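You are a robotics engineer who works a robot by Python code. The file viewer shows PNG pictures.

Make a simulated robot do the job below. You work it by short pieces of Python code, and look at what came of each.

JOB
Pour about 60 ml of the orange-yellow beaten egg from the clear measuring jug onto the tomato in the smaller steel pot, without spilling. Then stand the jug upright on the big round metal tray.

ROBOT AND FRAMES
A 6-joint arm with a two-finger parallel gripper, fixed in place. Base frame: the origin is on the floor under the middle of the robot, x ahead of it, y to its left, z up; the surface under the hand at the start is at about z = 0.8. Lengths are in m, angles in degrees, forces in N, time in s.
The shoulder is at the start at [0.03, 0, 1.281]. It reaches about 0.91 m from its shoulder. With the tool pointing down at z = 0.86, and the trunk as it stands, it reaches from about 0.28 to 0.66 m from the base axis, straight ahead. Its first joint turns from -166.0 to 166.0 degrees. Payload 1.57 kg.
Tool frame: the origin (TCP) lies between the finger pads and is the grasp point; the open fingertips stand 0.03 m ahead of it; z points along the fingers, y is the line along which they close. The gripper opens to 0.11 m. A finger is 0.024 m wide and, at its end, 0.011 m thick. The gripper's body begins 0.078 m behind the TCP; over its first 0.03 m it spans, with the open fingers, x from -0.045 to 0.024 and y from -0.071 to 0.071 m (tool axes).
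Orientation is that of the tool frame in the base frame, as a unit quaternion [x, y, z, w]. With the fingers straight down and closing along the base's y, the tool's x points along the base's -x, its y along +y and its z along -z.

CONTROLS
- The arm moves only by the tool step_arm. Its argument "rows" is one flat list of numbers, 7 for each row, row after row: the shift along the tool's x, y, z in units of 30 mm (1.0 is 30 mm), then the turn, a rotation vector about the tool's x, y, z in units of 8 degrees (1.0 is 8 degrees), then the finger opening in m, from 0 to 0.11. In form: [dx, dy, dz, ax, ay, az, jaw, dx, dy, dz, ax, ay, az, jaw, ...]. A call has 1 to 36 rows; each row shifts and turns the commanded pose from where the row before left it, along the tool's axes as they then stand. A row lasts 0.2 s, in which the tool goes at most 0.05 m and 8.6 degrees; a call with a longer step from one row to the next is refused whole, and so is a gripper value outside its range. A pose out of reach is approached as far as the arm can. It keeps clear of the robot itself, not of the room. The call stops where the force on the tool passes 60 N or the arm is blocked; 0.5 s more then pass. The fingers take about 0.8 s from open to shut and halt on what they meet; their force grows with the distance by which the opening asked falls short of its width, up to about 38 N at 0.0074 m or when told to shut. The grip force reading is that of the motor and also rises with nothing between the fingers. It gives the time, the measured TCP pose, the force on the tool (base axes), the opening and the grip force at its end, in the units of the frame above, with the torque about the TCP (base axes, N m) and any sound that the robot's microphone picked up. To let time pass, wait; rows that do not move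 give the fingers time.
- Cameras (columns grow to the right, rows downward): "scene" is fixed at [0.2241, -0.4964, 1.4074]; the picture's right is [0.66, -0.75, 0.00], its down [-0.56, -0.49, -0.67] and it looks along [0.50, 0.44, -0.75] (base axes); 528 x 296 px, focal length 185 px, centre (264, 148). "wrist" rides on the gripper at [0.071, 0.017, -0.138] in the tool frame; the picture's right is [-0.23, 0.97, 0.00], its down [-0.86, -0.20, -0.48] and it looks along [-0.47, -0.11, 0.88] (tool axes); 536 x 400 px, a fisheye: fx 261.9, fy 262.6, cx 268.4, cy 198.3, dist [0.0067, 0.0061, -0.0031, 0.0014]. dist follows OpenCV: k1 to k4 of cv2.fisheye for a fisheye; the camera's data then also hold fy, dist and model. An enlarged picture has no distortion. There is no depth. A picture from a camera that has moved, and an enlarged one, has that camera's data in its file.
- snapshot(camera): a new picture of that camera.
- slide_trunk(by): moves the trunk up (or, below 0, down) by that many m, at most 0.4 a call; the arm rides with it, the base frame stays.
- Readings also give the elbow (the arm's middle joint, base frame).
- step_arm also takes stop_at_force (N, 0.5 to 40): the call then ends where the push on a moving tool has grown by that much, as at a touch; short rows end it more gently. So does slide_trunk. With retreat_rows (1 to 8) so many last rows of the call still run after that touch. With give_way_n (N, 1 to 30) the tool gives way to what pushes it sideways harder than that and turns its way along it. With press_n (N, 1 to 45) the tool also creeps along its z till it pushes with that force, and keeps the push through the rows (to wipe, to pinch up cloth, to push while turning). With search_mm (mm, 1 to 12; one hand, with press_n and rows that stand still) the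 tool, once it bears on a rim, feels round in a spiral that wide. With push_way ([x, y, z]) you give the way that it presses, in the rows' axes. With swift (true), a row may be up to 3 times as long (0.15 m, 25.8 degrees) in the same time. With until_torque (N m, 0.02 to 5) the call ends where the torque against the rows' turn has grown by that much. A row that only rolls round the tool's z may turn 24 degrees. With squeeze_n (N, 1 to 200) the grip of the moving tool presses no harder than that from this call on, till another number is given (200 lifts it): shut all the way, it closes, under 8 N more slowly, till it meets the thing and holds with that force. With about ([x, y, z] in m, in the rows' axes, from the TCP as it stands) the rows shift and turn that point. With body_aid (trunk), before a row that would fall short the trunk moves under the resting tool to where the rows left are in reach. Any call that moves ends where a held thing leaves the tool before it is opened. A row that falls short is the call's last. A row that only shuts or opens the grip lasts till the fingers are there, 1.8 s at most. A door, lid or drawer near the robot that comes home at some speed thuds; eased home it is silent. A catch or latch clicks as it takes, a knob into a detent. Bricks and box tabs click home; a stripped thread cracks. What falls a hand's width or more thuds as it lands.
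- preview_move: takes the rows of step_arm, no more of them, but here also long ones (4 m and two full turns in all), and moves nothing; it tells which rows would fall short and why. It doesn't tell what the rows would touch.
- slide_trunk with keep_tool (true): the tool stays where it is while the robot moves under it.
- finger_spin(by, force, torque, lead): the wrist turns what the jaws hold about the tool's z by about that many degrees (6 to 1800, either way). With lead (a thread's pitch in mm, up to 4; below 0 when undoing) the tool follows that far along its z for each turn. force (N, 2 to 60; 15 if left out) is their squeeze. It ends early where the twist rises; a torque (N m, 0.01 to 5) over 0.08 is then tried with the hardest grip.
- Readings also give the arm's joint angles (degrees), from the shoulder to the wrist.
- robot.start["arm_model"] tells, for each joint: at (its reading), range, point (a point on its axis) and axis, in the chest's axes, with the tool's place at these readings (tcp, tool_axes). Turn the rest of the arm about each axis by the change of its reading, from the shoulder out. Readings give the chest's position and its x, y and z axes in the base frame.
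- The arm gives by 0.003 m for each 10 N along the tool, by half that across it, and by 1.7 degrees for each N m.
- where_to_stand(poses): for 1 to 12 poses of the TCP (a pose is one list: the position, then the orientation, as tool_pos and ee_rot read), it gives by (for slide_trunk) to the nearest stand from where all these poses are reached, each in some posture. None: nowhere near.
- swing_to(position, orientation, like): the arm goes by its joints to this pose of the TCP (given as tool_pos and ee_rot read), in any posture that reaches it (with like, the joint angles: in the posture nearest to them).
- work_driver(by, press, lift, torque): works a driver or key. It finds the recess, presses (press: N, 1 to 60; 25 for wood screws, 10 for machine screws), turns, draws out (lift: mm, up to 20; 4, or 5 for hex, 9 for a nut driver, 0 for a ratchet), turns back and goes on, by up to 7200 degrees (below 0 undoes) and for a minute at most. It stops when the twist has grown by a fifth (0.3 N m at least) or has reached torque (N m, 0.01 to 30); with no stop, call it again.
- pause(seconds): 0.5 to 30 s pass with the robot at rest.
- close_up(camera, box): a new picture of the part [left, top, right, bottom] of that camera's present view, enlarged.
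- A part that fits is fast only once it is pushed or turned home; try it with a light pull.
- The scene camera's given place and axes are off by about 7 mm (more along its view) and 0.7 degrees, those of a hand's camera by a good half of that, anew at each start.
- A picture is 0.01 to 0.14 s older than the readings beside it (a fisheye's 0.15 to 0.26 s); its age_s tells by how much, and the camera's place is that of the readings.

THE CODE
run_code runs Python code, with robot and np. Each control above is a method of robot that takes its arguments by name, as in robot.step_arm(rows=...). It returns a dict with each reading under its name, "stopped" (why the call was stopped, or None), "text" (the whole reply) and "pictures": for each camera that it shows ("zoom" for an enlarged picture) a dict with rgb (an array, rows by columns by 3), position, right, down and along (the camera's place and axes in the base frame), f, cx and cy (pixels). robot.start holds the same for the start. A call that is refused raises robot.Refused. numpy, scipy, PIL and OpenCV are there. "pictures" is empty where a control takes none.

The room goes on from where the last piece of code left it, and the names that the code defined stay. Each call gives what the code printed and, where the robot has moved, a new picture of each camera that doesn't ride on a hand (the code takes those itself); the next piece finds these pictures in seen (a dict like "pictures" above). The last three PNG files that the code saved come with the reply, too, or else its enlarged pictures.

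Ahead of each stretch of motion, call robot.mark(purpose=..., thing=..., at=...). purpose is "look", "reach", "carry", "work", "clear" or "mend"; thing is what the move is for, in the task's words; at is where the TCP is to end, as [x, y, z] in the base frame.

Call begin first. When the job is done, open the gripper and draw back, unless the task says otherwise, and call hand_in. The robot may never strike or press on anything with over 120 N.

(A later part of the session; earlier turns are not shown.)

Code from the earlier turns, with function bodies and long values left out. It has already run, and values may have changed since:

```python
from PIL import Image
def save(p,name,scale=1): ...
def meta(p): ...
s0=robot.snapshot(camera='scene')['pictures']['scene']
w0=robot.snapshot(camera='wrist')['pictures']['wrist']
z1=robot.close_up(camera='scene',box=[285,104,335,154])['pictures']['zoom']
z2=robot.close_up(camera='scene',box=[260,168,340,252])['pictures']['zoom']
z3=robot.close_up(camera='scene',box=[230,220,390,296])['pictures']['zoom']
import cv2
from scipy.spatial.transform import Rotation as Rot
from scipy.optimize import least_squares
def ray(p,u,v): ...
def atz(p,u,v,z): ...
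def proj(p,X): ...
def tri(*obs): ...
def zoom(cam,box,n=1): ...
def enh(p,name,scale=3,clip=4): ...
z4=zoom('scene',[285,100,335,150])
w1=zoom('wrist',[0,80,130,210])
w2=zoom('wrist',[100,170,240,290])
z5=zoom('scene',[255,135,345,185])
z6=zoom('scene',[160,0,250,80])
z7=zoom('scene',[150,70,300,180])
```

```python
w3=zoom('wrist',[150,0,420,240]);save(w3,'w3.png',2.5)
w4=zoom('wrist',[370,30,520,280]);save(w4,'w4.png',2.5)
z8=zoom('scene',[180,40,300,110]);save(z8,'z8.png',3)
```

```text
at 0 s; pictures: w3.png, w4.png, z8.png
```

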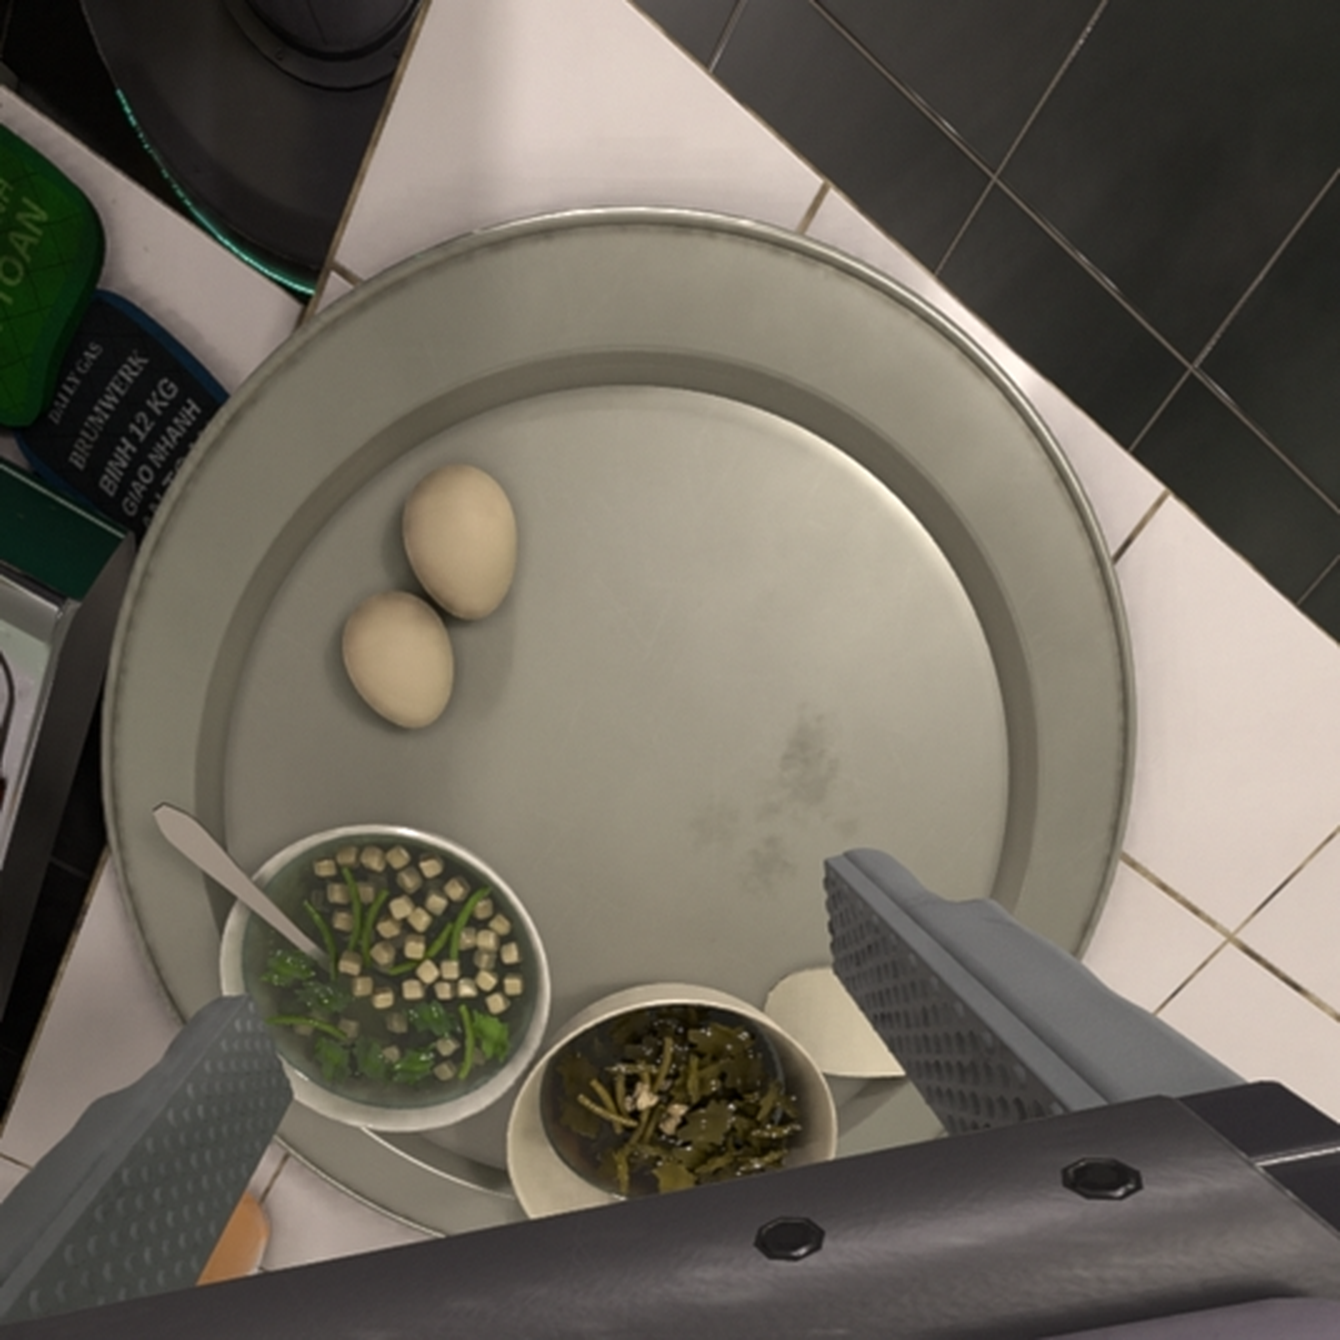

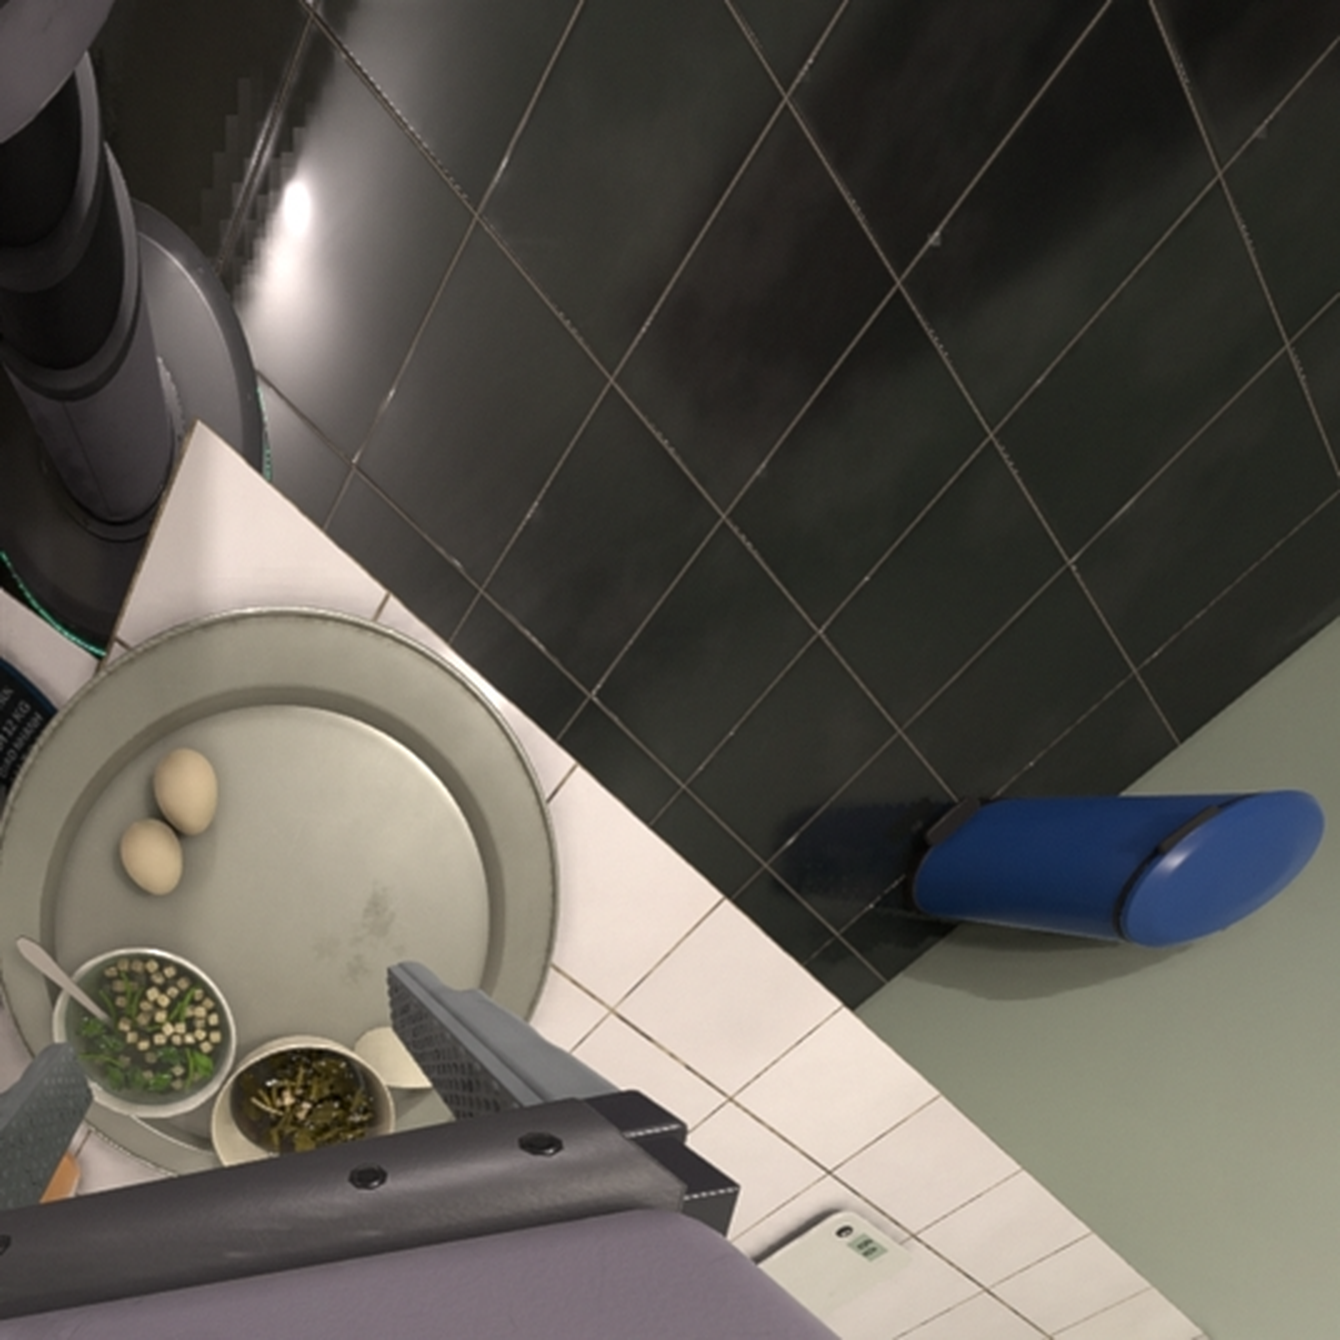

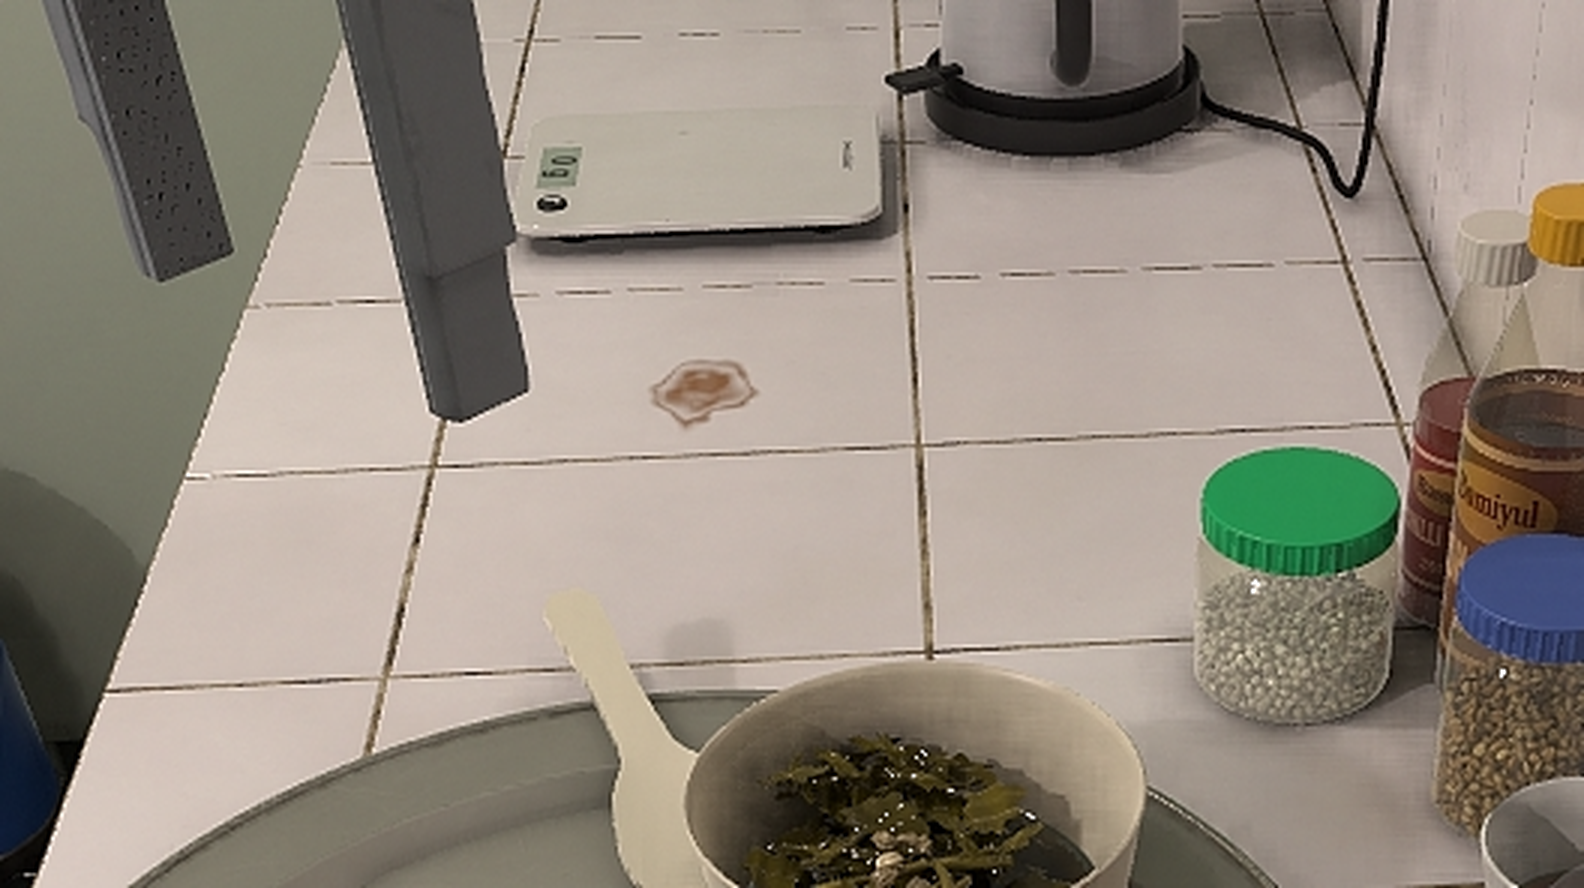

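```python
st=robot.start
T0p=np.array(st['tool_pos']);T0R=Rot.from_quat(st['ee_rot']).as_matrix()
for p in (w0,w1,w2,w3,w4): p['toolR']=T0R; p['toolp']=T0p
def corr(p,x):
    q=dict(p)
    if 'toolR' in p:
        R=Rot.from_rotvec(p['toolR']@x[9:12]).as_matrix(); q['position']=p['position']+p['toolR']@x[6:9]
    else:
        R=Rot.from_rotvec(x[3:6]).as_matrix(); q['position']=p['position']+x[0:3]
    for k in ('right','down','along'): q[k]=R@p[k]
    return q
def O(p,u,v,s): return (p,u/s,v/s)
pts=[ # (plane, obs)
('c',[O(z5,1322,503,3),O(w2,224,492,2)]),
('c',[O(z5,1113,513,3),O(w2,260,403,2)]),
('c',[O(z7,241,846,3),O(w4,197,421,2.5)]),
('c',[O(z7,511,827,3),O(w3,330,265,2.5)]),
('c',[O(z7,329,599,3),O(w3,829,181,2.5)]),
('c',[O(z7,413,370,3),O(w3,1168,492,2.5)]),
('c',[O(z8,104,691,3),O(w4,724,898,2.5)]),
('c',[O(z8,387,678,3),O(w3,1231,936,2.5)]),
('c',[O(z8,185,478,3),O(w4,842,1007,2.5)]),
('c',[O(z8,434,467,3),O(w4,731,1099,2.5)]),
('c',[O(z8,246,306,3),O(w4,940,1096,2.5)]),
(None,[O(z8,551,203,3),O(w4,844,1231,2.5)]),
(None,[O(z5,1373,660,3),O(w2,137,441,2)]),
(None,[O(z2,1351,585,3),O(w1,264,634,2)]),
(None,[O(z3,236,486,2),O(w1,400,180,2)]),
(None,[O(z3,231,434,2),O(w1,448,202,2)]),
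(None,[O(z2,36,568,3),O(w1,840,166,2)]),
(None,[O(z7,643,633,3),O(w3,461,541,2.5)]),
(None,[O(z7,754,629,3),O(w3,398,659,2.5)]),
]
for k,o in pts: print(k,tri(*o))
for y in (-.055,.055,-.066):
  for x in (-.012,.012):
    X=T0p+T0R@np.array([x,y,.03]); print(x,y,proj(z6,X)*3,proj(w3,X)*2.5)
for uv in [(118,331),(45,463),(265,453),(198,608),(115,801)]: print('floor s',uv,atz(z7,uv[0]/3,uv[1]/3,0))
for uv in [(593,696),(686,785),(768,864),(836,933),(725,518),(820,632),(901,733),(612,380),(481,591),(355,466)]: print('floor w',uv,atz(w4,uv[0]/2.5,uv[1]/2.5,0))
```

```text
c (array([ 0.7305, -0.3987,  0.8111]), [0.0061, 0.0061])
c (array([ 0.697 , -0.3643,  0.8112]), [0.0058, 0.0058])
c (array([0.2474, 0.0813, 0.806 ]), [0.0036, 0.0036])
c (array([ 0.3379, -0.0083,  0.8077]), [0.0043, 0.0043])
c (array([0.3587, 0.1931, 0.8107]), [0.0035, 0.0035])
c (array([0.4964, 0.3298, 0.8148]), [0.0028, 0.0028])
c (array([0.6305, 0.4628, 0.8201]), [0.0021, 0.0021])
c (array([0.7208, 0.3779, 0.8176]), [0.0046, 0.0046])
c (array([0.7625, 0.5908, 0.8264]), [0.0023, 0.0023])
c (array([0.8554, 0.5136, 0.8207]), [0.0044, 0.0044])
c (array([0.8873, 0.7118, 0.8357]), [0.0024, 0.0024])
None (array([1.0625, 0.6619, 0.8475]), [0.0059, 0.0059])
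None (array([ 0.7062, -0.4266,  0.8021]), [0.0061, 0.0061])
None (array([ 0.4607, -0.5382,  0.9367]), [0.034, 0.034])
None (array([ 0.2722, -0.4536,  0.8009]), [0.0056, 0.0056])
None (array([ 0.284 , -0.4402,  0.7998]), [0.006, 0.006])
None (array([ 0.3108, -0.2579,  0.7917]), [0.0054, 0.0054])
None (array([0.4455, 0.0194, 0.8366]), [0.0041, 0.0041])
None (array([ 0.484 , -0.0219,  0.837 ]), [0.0045, 0.0045])
-0.012 -0.055 [[922.3694 801.3063]] [[ 326.226  1102.9427]]
0.012 -0.055 [[854.4163 831.87  ]] [[ 284.4874 1001.0805]]
-0.012 0.055 [[694.0401 690.0593]] [[847.9878 993.187 ]]
0.012 0.055 [[626.9645 716.0738]] [[837.0441 877.2868]]
-0.012 -0.066 [[947.3055 813.4557]] [[ 277.491  1113.1944]]
0.012 -0.066 [[879.301  844.5389]] [[ 233.0945 1012.5945]]
floor s (118, 331) [0.628  1.8883 0.    ]
floor s (45, 463) [0.4207 1.6643 0.    ]
floor s (265, 453) [0.6356 1.4517 0.    ]
floor s (198, 608) [0.4287 1.2349 0.    ]
floor s (115, 801) [0.2202 1.0158 0.    ]
floor w (593, 696) [0.4198 0.8053 0.    ]
floor w (686, 785) [0.629  1.0175 0.    ]
floor w (768, 864) [0.8411 1.2317 0.    ]
floor w (836, 933) [1.0493 1.4353 0.    ]
floor w (725, 518) [0.2054 1.0139 0.    ]
floor w (820, 632) [0.416  1.2273 0.    ]
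floor w (901, 733) [0.632  1.4412 0.    ]
floor w (612, 380) [-0.0099  0.7982  0.    ]
floor w (481, 591) [0.2053 0.5845 0.    ]
floor w (355, 466) [-0.0096  0.3727  0.    ]
at 0 s; pictures: none, as the robot has not moved
```

```python
pts2=[p for i,p in enumerate(pts) if i!=13]
pts2+=[('f',[O(z7,265,453,3),O(w4,901,733,2.5)]),('f',[O(z7,198,608,3),O(w4,820,632,2.5)]),('f',[O(z7,113,801,3),O(w4,725,518,2.5)])]
known=[(np.array([-.012,.055,.03]),[O(z6,692,667,3)]),
       (np.array([.012,.055,.03]),[O(z6,626,692,3),O(w3,825,860,2.5)]),
       (np.array([.012,-.055,.03]),[O(z6,864,804,3),O(w2,700,128,2)]),
       (np.array([-.012,-.055,.03]),[O(w2,778,303,2)]),
       (np.array([-.012,.055,.03]),[O(w3,834,975,2.5)]),
       (np.array([.012,-.066,.03]),[O(z6,886,815,3)]),
       (np.array([-.012,-.066,.03]),[O(z6,953,786,3)])]
known=[(T0p+T0R@X,o) for X,o in known]
def angres(p,u,v,X):
    o,d=ray(p,u,v); e=(X-o)/np.linalg.norm(X-o); return np.cross(d,e)
def resid(x,pts,known):
    r=[x[0:3]/.005,x[3:6]/np.radians(.5),x[6:9]/.003,x[9:12]/np.radians(.3)]
    for i,(k,ob) in enumerate(pts):
        X=x[13+3*i:16+3*i]
        for p,u,v in ob: r.append(angres(corr(p,x),u,v,X)/.0012)
        if k=='c': r.append([(X[2]-x[12])/.0005])
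        if k=='f': r.append([X[2]/.002])
    for X,ob in known:
        for p,u,v in ob:
            q=corr(p,x); r.append(angres(q,u,v,X)*np.linalg.norm(X-q['position'])/.001)
    return np.concatenate(r)
def bundle(pts,known):
    x0=np.concatenate([np.zeros(12),[.81]]+[tri(*o)[0] for k,o in pts])
    s=least_squares(resid,x0,args=(pts,known),loss='soft_l1',x_scale=.01)
    sd=np.sqrt(np.diag(np.linalg.inv(s.jac.T@s.jac)))
    print('cost',s.cost,'n',len(s.fun),'max',np.abs(s.fun).max()); print(s.x[:3],np.degrees(s.x[3:6]),s.x[6:9],np.degrees(s.x[9:12]),s.x[12]); print(sd[:13]); return s.x
cx_=bundle(pts2,known); print(cx_[13:].reshape(-1,3))
C=lambda p:corr(p,cx_)
```

```text
cost 11.637368803807735 n 179 max 1.7583099098953299
[-0.0011  0.0056 -0.0054] [ 0.0394  0.6391 -0.3654] [-0.0053  0.0029  0.0038] [-0.1625  0.0357  0.0033] 0.7983746888792522
[0.0027 0.0032 0.0025 0.0023 0.003  0.0038 0.0009 0.0009 0.0013 0.0029
 0.0035 0.0037 0.0019]
[[ 0.7327 -0.3964  0.7983]
 [ 0.6992 -0.3618  0.7984]
 [ 0.2467  0.0873  0.7982]
 [ 0.3374 -0.0029  0.7984]
 [ 0.3586  0.2018  0.7984]
 [ 0.4997  0.3431  0.7984]
 [ 0.6397  0.484   0.7984]
 [ 0.7297  0.3938  0.7984]
 [ 0.7806  0.6243  0.7984]
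 [ 0.8709  0.536   0.7984]
 [ 0.9204  0.7653  0.7984]
 [ 1.0915  0.696   0.8197]
 [ 0.7083 -0.4246  0.7891]
 [ 0.2702 -0.4502  0.792 ]
 [ 0.2822 -0.4368  0.7908]
 [ 0.3096 -0.2538  0.783 ]
 [ 0.4462  0.0248  0.8261]
 [ 0.485  -0.0169  0.8264]
 [ 0.6342  1.4472 -0.0003]
 [ 0.4212  1.233   0.    ]
 [ 0.2107  1.0196  0.0001]]
at 0 s; pictures: none, as the robot has not moved
```

```python
ZC=cx_[12]
def circfit(p,uv,s,z):
    P=np.array([atz(C(p),u/s,v/s,z) for u,v in uv])[:,:2]
    r=least_squares(lambda c:np.linalg.norm(P-c[:2],axis=1)-c[2],[*P.mean(0),.05]); return r.x,np.std(r.fun)
base=[(550,765),(600,820),(660,857),(720,875),(770,879),(830,872),(880,850),(915,820)]
surf=[(553,665),(570,615),(620,570),(700,548),(760,551),(830,571),(900,615),(940,670),(950,720),(930,775),(880,812),(800,831),(720,824),(640,790),(580,735)]
bot=[(580,783),(630,826),(700,857),(770,866),(830,858),(880,835)]
rim=[(960,143),(1046,187),(1100,245),(1128,310),(1117,370),(583,215),(600,185),(640,152),(583,290),(638,374),(860,117)]
for z in (0,.002): print('base',z,circfit(z4,base,3,ZC+z))
for z in (.002,.004,.006): print('bot',z,circfit(z4,bot,3,ZC+z))
for z in (.012,.016,.02): print('surf',z,circfit(z4,surf,3,ZC+z))
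for z in (.12,.13,.14,.15,.16): print('rim',z,circfit(z4,rim,3,ZC+z))
pot_s=[(466,350),(490,230),(560,148),(660,97),(760,86),(870,108),(980,175),(1070,280),(1113,420),(1090,540),(1020,632),(920,683),(820,694),(700,672),(590,605),(500,490)]
pot_w=[(342,510),(360,455),(410,420),(470,413),(550,430),(640,480),(720,555),(775,640),(787,710),(760,770),(690,799),(610,792),(510,750),(420,675),(360,585)]
for z in (.89,.9,.91,.92,.93): print('pot',z,circfit(z2,pot_s,3,z),circfit(w1,pot_w,2,z))
z9=zoom('scene',[293,124,323,152],4); save(z9,'z9.png',3)
z10=zoom('scene',[292,100,328,132],4); enh(z10,'z10.png',3,5)
```

```text
base 0 (array([ 0.7781, -0.2587,  0.0499]), np.float64(0.00030446828074586087))
base 0.002 (array([ 0.7763, -0.2594,  0.0497]), np.float64(0.000303459536998165))
bot 0.002 (array([ 0.7775, -0.2593,  0.0466]), np.float64(0.00011428161070351757))
bot 0.004 (array([ 0.7757, -0.2601,  0.0465]), np.float64(0.00011390172196642701))
bot 0.006 (array([ 0.7738, -0.2609,  0.0463]), np.float64(0.00011352183322932892))
surf 0.012 (array([ 0.7827, -0.2573,  0.0492]), np.float64(0.0005748763128106275))
surf 0.016 (array([ 0.7789, -0.2589,  0.0488]), np.float64(0.0005709897702699055))
surf 0.02 (array([ 0.7751, -0.2605,  0.0485]), np.float64(0.0005671032277291821))
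rim 0.12 (array([ 0.8075, -0.2464,  0.0629]), np.float64(0.0006429140356997774))
rim 0.13 (array([ 0.7954, -0.2515,  0.0616]), np.float64(0.0006296213039935852))
rim 0.14 (array([ 0.7833, -0.2566,  0.0603]), np.float64(0.0006163285722873983))
rim 0.15 (array([ 0.7712, -0.2616,  0.059 ]), np.float64(0.0006030358405812225))
rim 0.16 (array([ 0.7591, -0.2667,  0.0577]), np.float64(0.0005897431088750357))
pot 0.89 (array([ 0.4689, -0.4089,  0.0885]), np.float64(0.0006390174271754382)) (array([ 0.4673, -0.4145,  0.0896]), np.float64(0.0005565860484842954))
pot 0.9 (array([ 0.4641, -0.4105,  0.0868]), np.float64(0.0006265374227742483)) (array([ 0.4675, -0.4028,  0.0874]), np.float64(0.000543002612356617))
pot 0.91 (array([ 0.4593, -0.4121,  0.0851]), np.float64(0.0006140574183730559)) (array([ 0.4677, -0.3912,  0.0852]), np.float64(0.0005294191762289269))
pot 0.92 (array([ 0.4545, -0.4137,  0.0833]), np.float64(0.0006015774139718497)) (array([ 0.4679, -0.3795,  0.083 ]), np.float64(0.0005158357401012438))
pot 0.93 (array([ 0.4497, -0.4153,  0.0816]), np.float64(0.0005890974095706601)) (array([ 0.4681, -0.3678,  0.0809]), np.float64(0.0005022523039735614))
at 0 s; pictures: z9.png, z10.png
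```

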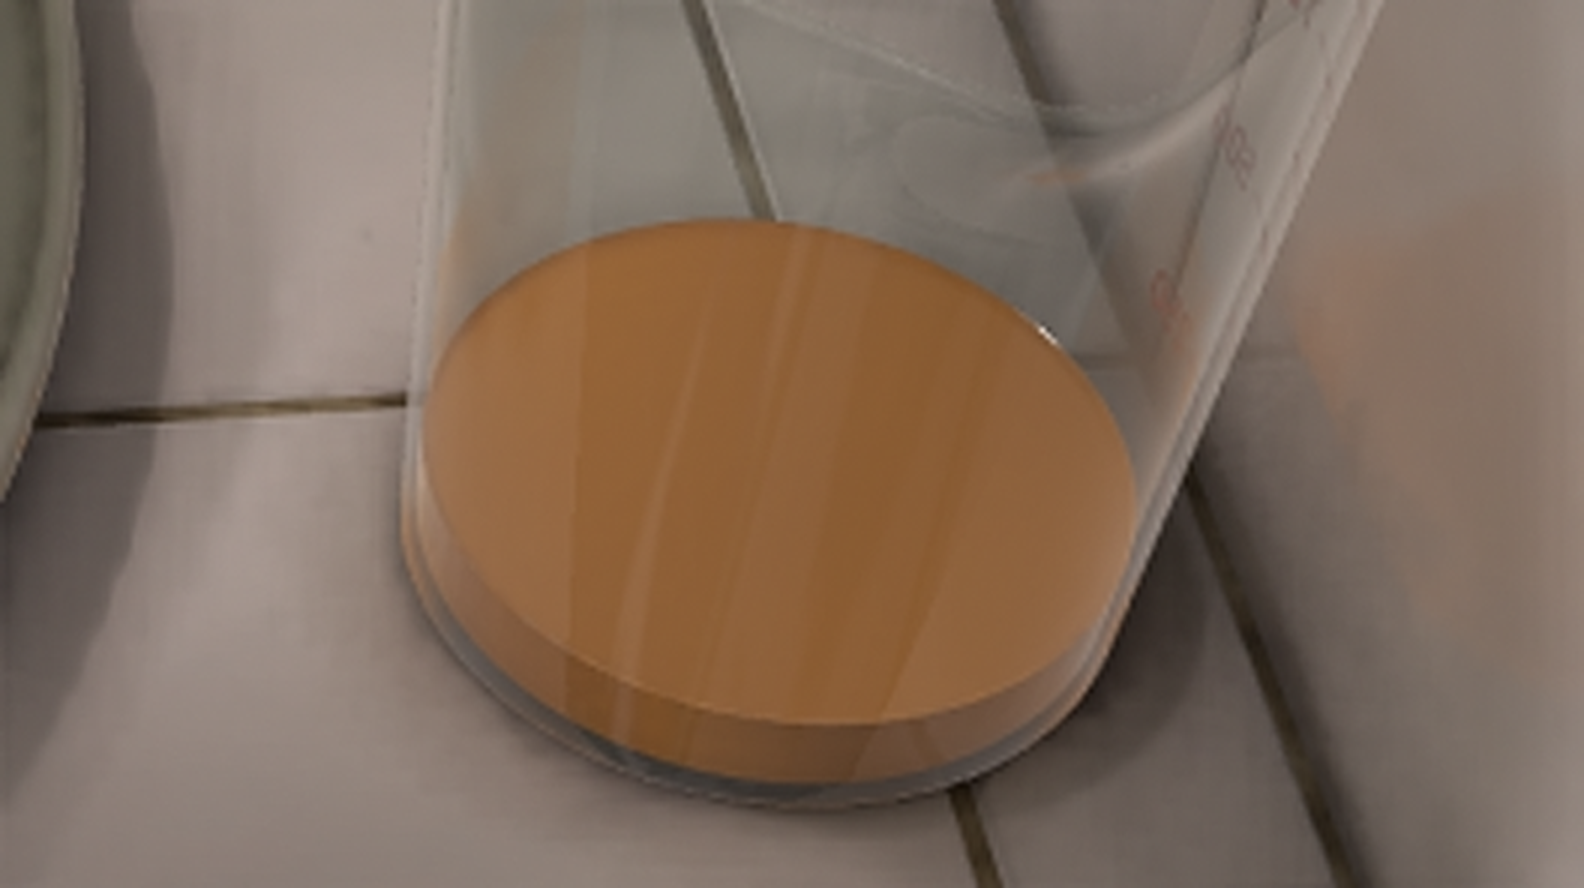

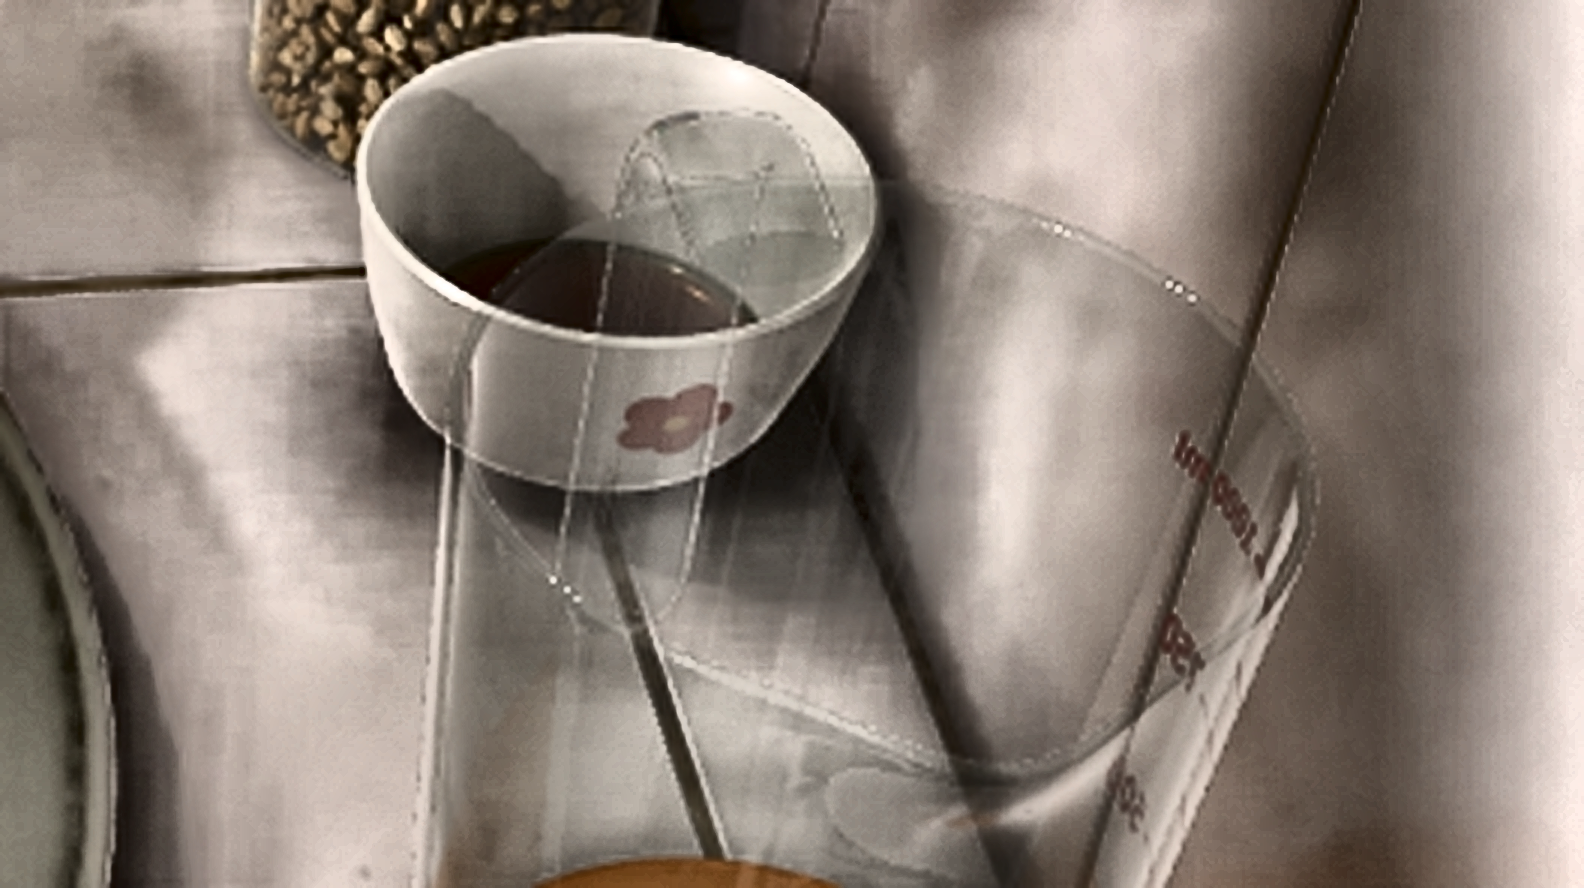

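```python
ea=np.array([1,1,0])/np.sqrt(2); eb=np.array([1,-1,0])/np.sqrt(2); ez=np.array([0,0,1.])
def ab(X): X=np.asarray(X); return np.stack([X@ea,X@eb,X@ez],-1)
def xyz(a,b,z): return a*ea+b*eb+z*ez
J0=np.array([.7778,-.259,ZC]); print('jug',ab(J0))
print('spout',ab(atz(C(z4),940/3,492/3,ZC+.144)-J0))
def onplane(p,u,v,P,n):
    o,d=ray(p,u,v); return o+d*((P-o)@n)/(d@n)
for uv,off in [((705,255),-.012),((840,240),.012),((655,130),-.012),((785,115),.012),((612,230),-.012),((755,230),.012),((585,400),-.012),((720,400),.012),((560,560),-.012),((690,570),.012),((625,632),0)]:
    print(uv,ab(onplane(C(z10),uv[0]/3,uv[1]/3,J0+off*eb,eb)-J0))
cup=[(357,175),(400,85),(500,42),(600,33),(720,52),(830,115),(877,205),(830,295),(720,342),(620,348),(500,322),(400,255)]
for z in (.04,.045,.05): c,s=circfit(z10,cup,3,ZC+z); print('cup',z,ab([*c[:2],0]),c[2])
soup_s=[(845,470),(890,398),(1000,363),(1100,385),(1155,465),(1110,540),(1000,573),(900,550)]
soup_w=[(220,970),(260,868),(380,824),(490,865),(551,990),(510,1085),(400,1131),(300,1100)]
for z in (.06,.07,.08): c,s=circfit(z7,soup_s,3,ZC+z);c2,s=circfit(w3,soup_w,2.5,ZC+z); print('soup',z,ab([*c[:2],0]),c[2],ab([*c2[:2],0]),c2[2])
b_s=[(845,265),(890,205),(990,179),(1090,200),(1139,260),(1100,325),(1000,351),(900,333)]
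b_w=[(507,1140),(550,1040),(660,984),(770,1020),(836,1130),(520,1205)]
for z in (.06,.07,.08): c,s=circfit(z7,b_s,3,ZC+z);c2,s=circfit(w3,b_w,2.5,ZC+z); print('bowl',z,ab([*c[:2],0]),c[2],ab([*c2[:2],0]),c2[2])
tr=[(225,780),(270,590),(400,452),(620,386),(820,437),(950,570),(1007,750),(995,890)]
c,s=circfit(w3,tr,2.5,ZC+.002);print('tray floor',c,ab([*c[:2],0]))
print('spoon tip',ab(tri((C(z7),922/3,598/3),(C(w3),158/2.5,808/2.5))[0]))
am=st['arm_model'];Q0=np.array(am['at']);PT=np.array(am['point']);AX=np.array(am['axis']);RG=np.array(am['range'])
def fk(q,chest=np.array([0,0,1.2815]),full=False):
    R=np.eye(3);t=np.zeros(3);js=[]
    for i in range(7):
        js.append(R@PT[i]+t+chest)
        if i==2: continue
        Ri=Rot.from_rotvec(AX[i]/np.linalg.norm(AX[i])*np.radians(q[i]-Q0[i])).as_matrix()
        t=t+R@(PT[i]-Ri@PT[i]);R=R@Ri
    p=R@np.array(am['tcp'])+t+chest; Rt=R@np.array(am['tool_axes']).T
    return (p,Rt,np.array(js)) if full else (p,Rt)
idx=[0,1,3,4,5,6]
def ik(p,R,q0,cz=1.2815):
    def f(x):
        q=np.zeros(7);q[idx]=x;pp,RR=fk(q,np.array([0,0,cz])); return np.r_[(pp-p),.2*Rot.from_matrix(RR@R.T).as_rotvec()]
    s=least_squares(f,np.clip(np.array(q0,float)[idx],RG[idx,0]+.01,RG[idx,1]-.01),bounds=(RG[idx,0],RG[idx,1]))
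    q=np.zeros(7);q[idx]=s.x;return q,np.linalg.norm(s.fun)
def Rg(pitch,yaw=-45,up=True):
    p=np.radians(pitch);y=np.radians(yaw);h=np.array([np.cos(y),np.sin(y),0])
    z=h*np.cos(p)-ez*np.sin(p);x=h*np.sin(p)+ez*np.cos(p)
    if not up:x=-x
    return np.stack([x,np.cross(z,x),z],1)
for cz in (1.01,1.08,1.15):
  for pitch in (10,20,30,40):
    R=Rg(pitch);P=J0+.095*ea+.09*ez-.012*R[:,2]
    print(cz,pitch,[ (np.round(q),round(e,4)) for q,e in [ik(P,R,s,cz) for s in ([0,80,0,20,-90,45,90],[0,80,0,20,90,-45,-90],[0,80,0,20,-90,45,-90])]])
```

```text
jug [0.3668 0.7331 0.7984]
spout [-0.0692  0.002   0.144 ]
(705, 255) [ 0.0515 -0.012   0.1376]
(840, 240) [0.0619 0.012  0.1313]
(655, 130) [ 0.0846 -0.012   0.1363]
(785, 115) [0.096  0.012  0.1296]
(612, 230) [ 0.0961 -0.012   0.1093]
(755, 230) [0.0984 0.012  0.1061]
(585, 400) [ 0.0938 -0.012   0.0774]
(720, 400) [0.098  0.012  0.0725]
(560, 560) [ 0.0913 -0.012   0.0459]
(690, 570) [0.0952 0.012  0.0388]
(625, 632) [ 0.0869 -0.      0.0331]
cup 0.04 [0.5677 0.7551 0.    ] 0.04728456063260062
cup 0.045 [0.561  0.7529 0.    ] 0.04686511716390933
cup 0.05 [0.5542 0.7507 0.    ] 0.04644567369521958
soup 0.06 [0.4139 0.4862 0.    ] 0.08348042546317272 [0.3993 0.4911 0.    ] 0.08388194914021159
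soup 0.07 [0.4028 0.4865 0.    ] 0.08194489438483975 [0.3989 0.4866 0.    ] 0.08198149657716615
soup 0.08 [0.3917 0.4869 0.    ] 0.08040936330650897 [0.3985 0.4821 0.    ] 0.08008104401410708
bowl 0.06 [0.5995 0.4856 0.    ] 0.09131840482282683 [0.5752 0.4912 0.    ] 0.09265676855276553
bowl 0.07 [0.585 0.486 0.   ] 0.08963870269089531 [0.5708 0.4867 0.    ] 0.09055751126317944
bowl 0.08 [0.5705 0.4863 0.    ] 0.08795900055897665 [0.5664 0.4821 0.    ] 0.08845825397287928
tray floor [0.6087 0.061  0.2097] [0.4735 0.3873 0.    ]
spoon tip [0.2785 0.4494 0.8992]
1.01 10 [(array([  1.,  96.,   0.,   2., 111., -54., 105.]), np.float64(0.0144)), (array([   7.,   69.,    0.,   69.,   47.,  -59., -172.]), np.float64(0.0762)), (array([   1.,   77.,    0.,   42., -120.,   52.,  -73.]), np.float64(0.0))]
1.01 20 [(array([ 14.,  87.,   0.,   2., -12.,  41., 172.]), np.float64(0.1212)), (array([   9.,   64.,    0.,   72.,   39.,  -44., -172.]), np.float64(0.0868)), (array([  2.,  74.,   0.,  39., -98.,  46., -89.]), np.float64(0.0))]
1.01 30 [(array([ 13.,  84.,   0.,   2., -19.,  54., 172.]), np.float64(0.1066)), (array([   3.,   77.,    0.,   26.,  -72.,   49., -118.]), np.float64(0.0)), (array([   3.,   77.,    0.,   26.,  -72.,   49., -118.]), np.float64(0.0))]
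1.01 40 [(array([ 13.,  83.,   0.,   2., -22.,  62., 172.]), np.float64(0.094)), (array([   5.,   81.,    0.,   13.,  -55.,   58., -140.]), np.float64(0.0114)), (array([   5.,   81.,    0.,   13.,  -55.,   58., -140.]), np.float64(0.0114))]
1.08 10 [(array([  1.,  88.,   0.,  32.,  87., -53., 136.]), np.float64(0.0)), (array([   6.,   77.,    0.,   63.,   49.,  -60., -172.]), np.float64(0.0709)), (array([   1.,   88.,    0.,   32., -121.,   53.,  -72.]), np.float64(0.0))]
1.08 20 [(array([  2.,  84.,   0.,  32., 103., -46., 119.]), np.float64(0.0)), (array([   8.,   72.,    0.,   67.,   42.,  -47., -172.]), np.float64(0.0804)), (array([   2.,   84.,    0.,   32., -102.,   46.,  -85.]), np.float64(0.0))]
1.08 30 [(array([ 15.,  91.,   0.,   2., -10.,  43., 172.]), np.float64(0.1106)), (array([   3.,   86.,    0.,   19.,  -74.,   48., -113.]), np.float64(0.0)), (array([   3.,   86.,    0.,   19.,  -74.,   48., -113.]), np.float64(0.0))]
1.08 40 [(array([ 14.,  89.,   0.,   2., -15.,  54., 172.]), np.float64(0.0989)), (array([   5.,   87.,    0.,   13.,  -57.,   52., -133.]), np.float64(0.0112)), (array([   5.,   87.,    0.,   13.,  -57.,   52., -133.]), np.float64(0.0112))]
1.15 10 [(array([  2., 103.,   0.,  13.,  90., -49., 130.]), np.float64(0.0074)), (array([   6.,   86.,    0.,   56.,   49.,  -60., -172.]), np.float64(0.0696)), (array([   2.,  103.,    0.,   13., -116.,   49.,  -76.]), np.float64(0.0074))]
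1.15 20 [(array([  2.,  99.,   0.,  13., 107., -46., 112.]), np.float64(0.0039)), (array([   8.,   81.,    0.,   60.,   43.,  -48., -172.]), np.float64(0.0771)), (array([  2.,  99.,   0.,  13., -96.,  46., -91.]), np.float64(0.0039))]
1.15 30 [(array([  3.,  96.,   0.,  13., 127., -44.,  94.]), np.float64(0.0071)), (array([   3.,   96.,    0.,   13.,  -77.,   44., -109.]), np.float64(0.0071)), (array([   3.,   96.,    0.,   13.,  -77.,   44., -109.]), np.float64(0.0071))]
1.15 40 [(array([  5.,  93.,   0.,  13., 145., -46.,  79.]), np.float64(0.0165)), (array([   5.,   93.,    0.,   13.,  -59.,   46., -125.]), np.float64(0.0165)), (array([   5.,   93.,    0.,   13.,  -59.,   46., -125.]), np.float64(0.0165))]
at 0 s; pictures: none, as the robot has not moved
```

```python
from scipy.spatial.transform import Slerp
def mkrows(p,R,poses):
    rows=[]
    for P,Q,j in poses:
        rows+= list(R.T@(P-p)/.03)+list(np.degrees(Rot.from_matrix(R.T@Q).as_rotvec())/8)+[float(j)]
        p,R=P,Q
    return [float(v) for v in rows]
def ease(n,a=.25):
    t=(np.arange(n)+.5)/n; v=np.minimum(1,np.minimum(t,1-t)/a); return np.cumsum(v)/v.sum()
def line(p0,R0,p1,R1,j0,j1,n):
    sl=Slerp([0,1],Rot.from_matrix([R0,R1]))
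    return [(p0+(p1-p0)*s,sl(min(s,1)).as_matrix(),j0+(j1-j0)*s) for s in ease(n)]
def chain(poses,q,cz,show=True):
    for i,(P,R,j) in enumerate(poses):
        q,e=ik(P,R,q,cz)
        if show: print(i,np.round(q),round(e,4),np.round(ab(P),3))
    return q
PITCH=25
RG_=Rg(PITCH);H0=J0+.095*ea+.088*ez;PG=H0-.008*RG_[:,2]
PRE=PG-.085*RG_[:,2]
DZ=.23
path1=line(T0p,T0R,PRE+DZ*ez,RG_,.11,.028,24)
q=chain(path1,Q0,1.2815)
cz=1.2815-DZ
qg,e=ik(PG,RG_,q,cz);print('grasp',qg,e)
# jug frame: x to the spout, z up
def Rj(yaw,tilt): return (Rot.from_euler('z',yaw,degrees=True)*Rot.from_euler('y',tilt,degrees=True)).as_matrix()
RJ0=Rj(-135,0);gp=RJ0.T@(PG-J0);gR=RJ0.T@RG_;LIP=np.array([.069,0,.144])
def tool_from_lip(L,yaw,tilt):
    R=Rj(yaw,tilt);return L+R@(gp-LIP),R@gR
for yaw in (-170,-180,-190):
    q=qg
    L0=J0+RJ0@LIP+.12*ez-.03*eb;L1=np.array([.48,-.405,1.06])
    ps=[(*tool_from_lip(L0+(L1-L0)*s,-135+(yaw+135)*s,0),0) for s in np.linspace(0,1,4)]+[(*tool_from_lip(np.array([.48,-.405,1.06-.14*t/80]),yaw,t),0) for t in (20,40,60,75,85)]
    print(yaw);q=chain(ps,q,cz)
print(robot.preview_move(rows=mkrows(T0p,T0R,path1))['text'])
```

```text
0 [ -5.  35.   0.  87. -19.  68. -14.] 0.0 [0.413 0.351 1.162]
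1 [ -5.  36.   0.  86. -21.  70. -15.] 0.0 [0.414 0.356 1.162]
2 [ -6.  37.   0.  83. -23.  72. -18.] 0.0 [0.415 0.362 1.162]
3 [ -6.  39.   0.  80. -27.  75. -21.] 0.0 [0.417 0.372 1.162]
4 [ -6.  41.   0.  76. -32.  78. -25.] 0.0 [0.419 0.385 1.162]
5 [ -7.  44.   0.  71. -37.  82. -31.] 0.0 [0.421 0.4   1.161]
6 [ -8.  47.   0.  67. -43.  86. -37.] 0.0 [0.424 0.416 1.161]
7 [ -8.  50.   0.  62. -48.  89. -43.] 0.0 [0.427 0.433 1.161]
8 [ -9.  53.   0.  59. -53.  90. -49.] 0.0 [0.429 0.45  1.16 ]
9 [ -9.  55.   0.  56. -58.  91. -55.] 0.0 [0.432 0.466 1.16 ]
10 [-10.  57.   0.  54. -63.  91. -60.] 0.0 [0.435 0.483 1.159]
11 [-10.  59.   0.  53. -66.  89. -64.] 0.0 [0.437 0.499 1.159]
12 [-10.  60.   0.  52. -70.  86. -68.] 0.0 [0.44  0.516 1.159]
13 [-10.  60.   0.  53. -73.  83. -71.] 0.0 [0.443 0.533 1.158]
14 [ -9.  61.   0.  54. -77.  79. -73.] 0.0 [0.446 0.549 1.158]
15 [ -9.  61.   0.  56. -80.  74. -75.] 0.0 [0.448 0.566 1.158]
16 [ -8.  61.   0.  57. -84.  69. -76.] 0.0 [0.451 0.582 1.157]
17 [ -7.  61.   0.  59. -88.  64. -77.] 0.0 [0.454 0.599 1.157]
18 [ -6.  61.   0.  61. -93.  60. -77.] 0.0 [0.456 0.614 1.156]
19 [ -5.  62.   0.  62. -96.  56. -77.] 0.0 [0.458 0.627 1.156]
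20 [ -4.  62.   0.  63. -99.  53. -77.] 0.0 [0.46  0.636 1.156]
21 [  -3.   62.    0.   63. -102.   50.  -77.] 0.0 [0.461 0.643 1.156]
22 [  -2.   62.    0.   63. -103.   49.  -77.] 0.0 [0.462 0.647 1.156]
23 [  -2.   62.    0.   63. -103.   49.  -77.] 0.0 [0.462 0.649 1.156]
grasp [   2.7155   81.3349    0.       28.7773  -86.6218   45.5828 -100.2215] 2.914647044805015e-12
-170
0 [   1.   62.    0.   46.  -85.   48. -103.] 0.0 [0.462 0.696 1.01 ]
1 [  4.  58.   0.  55. -91.  55. -95.] 0.0 [0.378 0.703 1.009]
2 [  9.  55.   0.  62. -94.  62. -91.] 0.0 [0.288 0.71  1.008]
3 [ 15.  53.   0.  65. -95.  67. -89.] 0.0 [0.192 0.714 1.007]
4 [  16.   47.    0.   74. -100.   57.  -62.] 0.0 [0.198 0.719 1.032]
5 [  18.   40.    0.   85. -114.   50.  -28.] 0.0 [0.188 0.711 1.055]
6 [  21.   35.    0.   99. -137.   52.   10.] 0.0 [0.162 0.693 1.071]
7 [  24.   32.    0.  108. -155.   60.   35.] 0.0 [0.134 0.673 1.074]
8 [  26.   32.    0.  114. -164.   69.   48.] 0.0018 [0.112 0.658 1.07 ]
-180
0 [   1.   62.    0.   46.  -85.   48. -103.] 0.0 [0.462 0.696 1.01 ]
1 [   4.   62.    0.   47.  -89.   60. -101.] 0.0 [0.377 0.713 1.009]
2 [   9.   63.    0.   46.  -91.   71. -102.] 0.0 [0.28  0.727 1.008]
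3 [  16.   64.    0.   42.  -92.   81. -104.] 0.0 [0.174 0.737 1.007]
4 [ 17.  56.   0.  56. -94.  69. -75.] 0.0 [0.18  0.742 1.032]
5 [  18.   47.    0.   72. -105.   60.  -40.] 0.0 [0.171 0.733 1.055]
6 [  20.   40.    0.   88. -124.   58.   -3.] 0.0 [0.148 0.711 1.071]
7 [  22.   37.    0.  100. -140.   65.   23.] 0.0 [0.124 0.687 1.074]
8 [  23.   36.    0.  107. -151.   72.   38.] 0.0 [0.105 0.668 1.07 ]
-190
0 [   1.   62.    0.   46.  -85.   48. -103.] 0.0 [0.462 0.696 1.01 ]
1 [   4.   68.    0.   35.  -87.   66. -109.] 0.0 [0.374 0.722 1.009]
2 [  10.   79.    0.   13.  -89.   86. -121.] 0.0027 [0.271 0.744 1.008]
3 [  18.   79.    0.   13.  -94.   94. -120.] 0.0142 [0.153 0.756 1.007]
4 [  18.   82.    0.    3.  -91.   91. -107.] 0.0 [0.158 0.763 1.032]
5 [ 18.  81.   0.   2. -93.  90. -89.] 0.0273 [0.15  0.752 1.055]
6 [  18.   81.    0.    2. -100.   92.  -69.] 0.0641 [0.132 0.726 1.071]
7 [  17.   83.    0.    2. -109.   96.  -53.] 0.095 [0.112 0.698 1.074]
8 [  17.   85.    0.    2. -117.  101.  -40.] 0.1153 [0.097 0.676 1.07 ]
every row is in reach
at 0 s; pictures: scene
```

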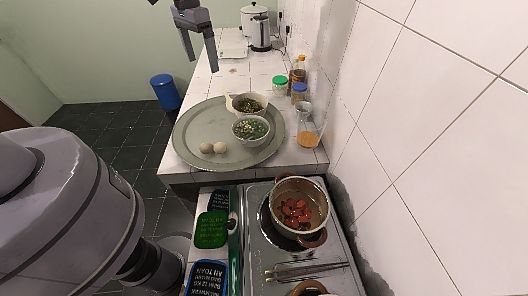

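```python
cmd=[T0p.copy(),T0R.copy()]
last=st
def show(r):
    print({k:r[k] for k in ('stopped','clock','tool_pos','ee_rot','wrist_force','moment','finger_gap','finger_force','joint angles','chest position') if k in r})
def meas(r=None):
    r=r or last
    return np.array(r['tool_pos']),Rot.from_quat(r['ee_rot']).as_matrix()
def go(poses,**kw):
    global last
    r=robot.step_arm(rows=mkrows(cmd[0],cmd[1],poses),**kw); last=r
    cmd[0],cmd[1]=poses[-1][0].copy(),poses[-1][1].copy()
    p,R=meas(); show(r); print('err',ab(p-cmd[0]),np.degrees(Rot.from_matrix(R@cmd[1].T).as_rotvec())); return r
def wpic(box=None,n=1):
    p=robot.snapshot(camera='wrist')['pictures']['wrist'] if box is None else zoom('wrist',box,n)
    p=dict(p);p['toolp'],p['toolR']=meas();return p
robot.mark(purpose='reach',thing='clear measuring jug',at=[float(v) for v in PG])
r=go(path1);print(r['text'])
w5=wpic();save(w5,'w5.png',2)
z11=zoom('scene',[190,0,350,110]);save(z11,'z11.png',3)
```

```text
{'stopped': None, 'clock': 5.2, 'tool_pos': [0.784, -0.1338, 1.1565], 'ee_rot': [0.779, -0.323, 0.496, 0.206], 'wrist_force': [0.7, -0.2, 0.3], 'moment': [0.0, -0.02, -0.02], 'finger_gap': 0.0292, 'finger_force': 0.1, 'joint angles': [-2.1, 61.5, 0.0, 63.6, -103.5, 48.2, -77.0], 'chest position': [-0.0012, -0.0008, 1.2815]}
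err [-0.0021  0.0001  0.0008] [-0.0099  0.0332 -0.0606]
clock: 5.2
tool_pos: [0.784, -0.1338, 1.1565]
ee_rot: [0.779, -0.323, 0.496, 0.206]
wrist_force: [0.7, -0.2, 0.3]
moment: [0.0, -0.02, -0.02]
finger_gap: 0.0292
finger_force: 0.1
joint angles: [-2.1, 61.5, 0.0, 63.6, -103.5, 48.2, -77.0]
elbow: [0.351, 0.0148, 1.4119]
joints allow a turn about the tool's z of: [250.0, -90.0]
trunk travel left (down, up): [-0.274, 0.316]
chest position: [-0.0012, -0.0008, 1.2815]
chest axes: [[1.0, 0.0, 0.0001], [0.0, 1.0, 0.0002], [-0.0001, -0.0002, 1.0]]
at 5 s; pictures: scene, w5.png, z11.png
```

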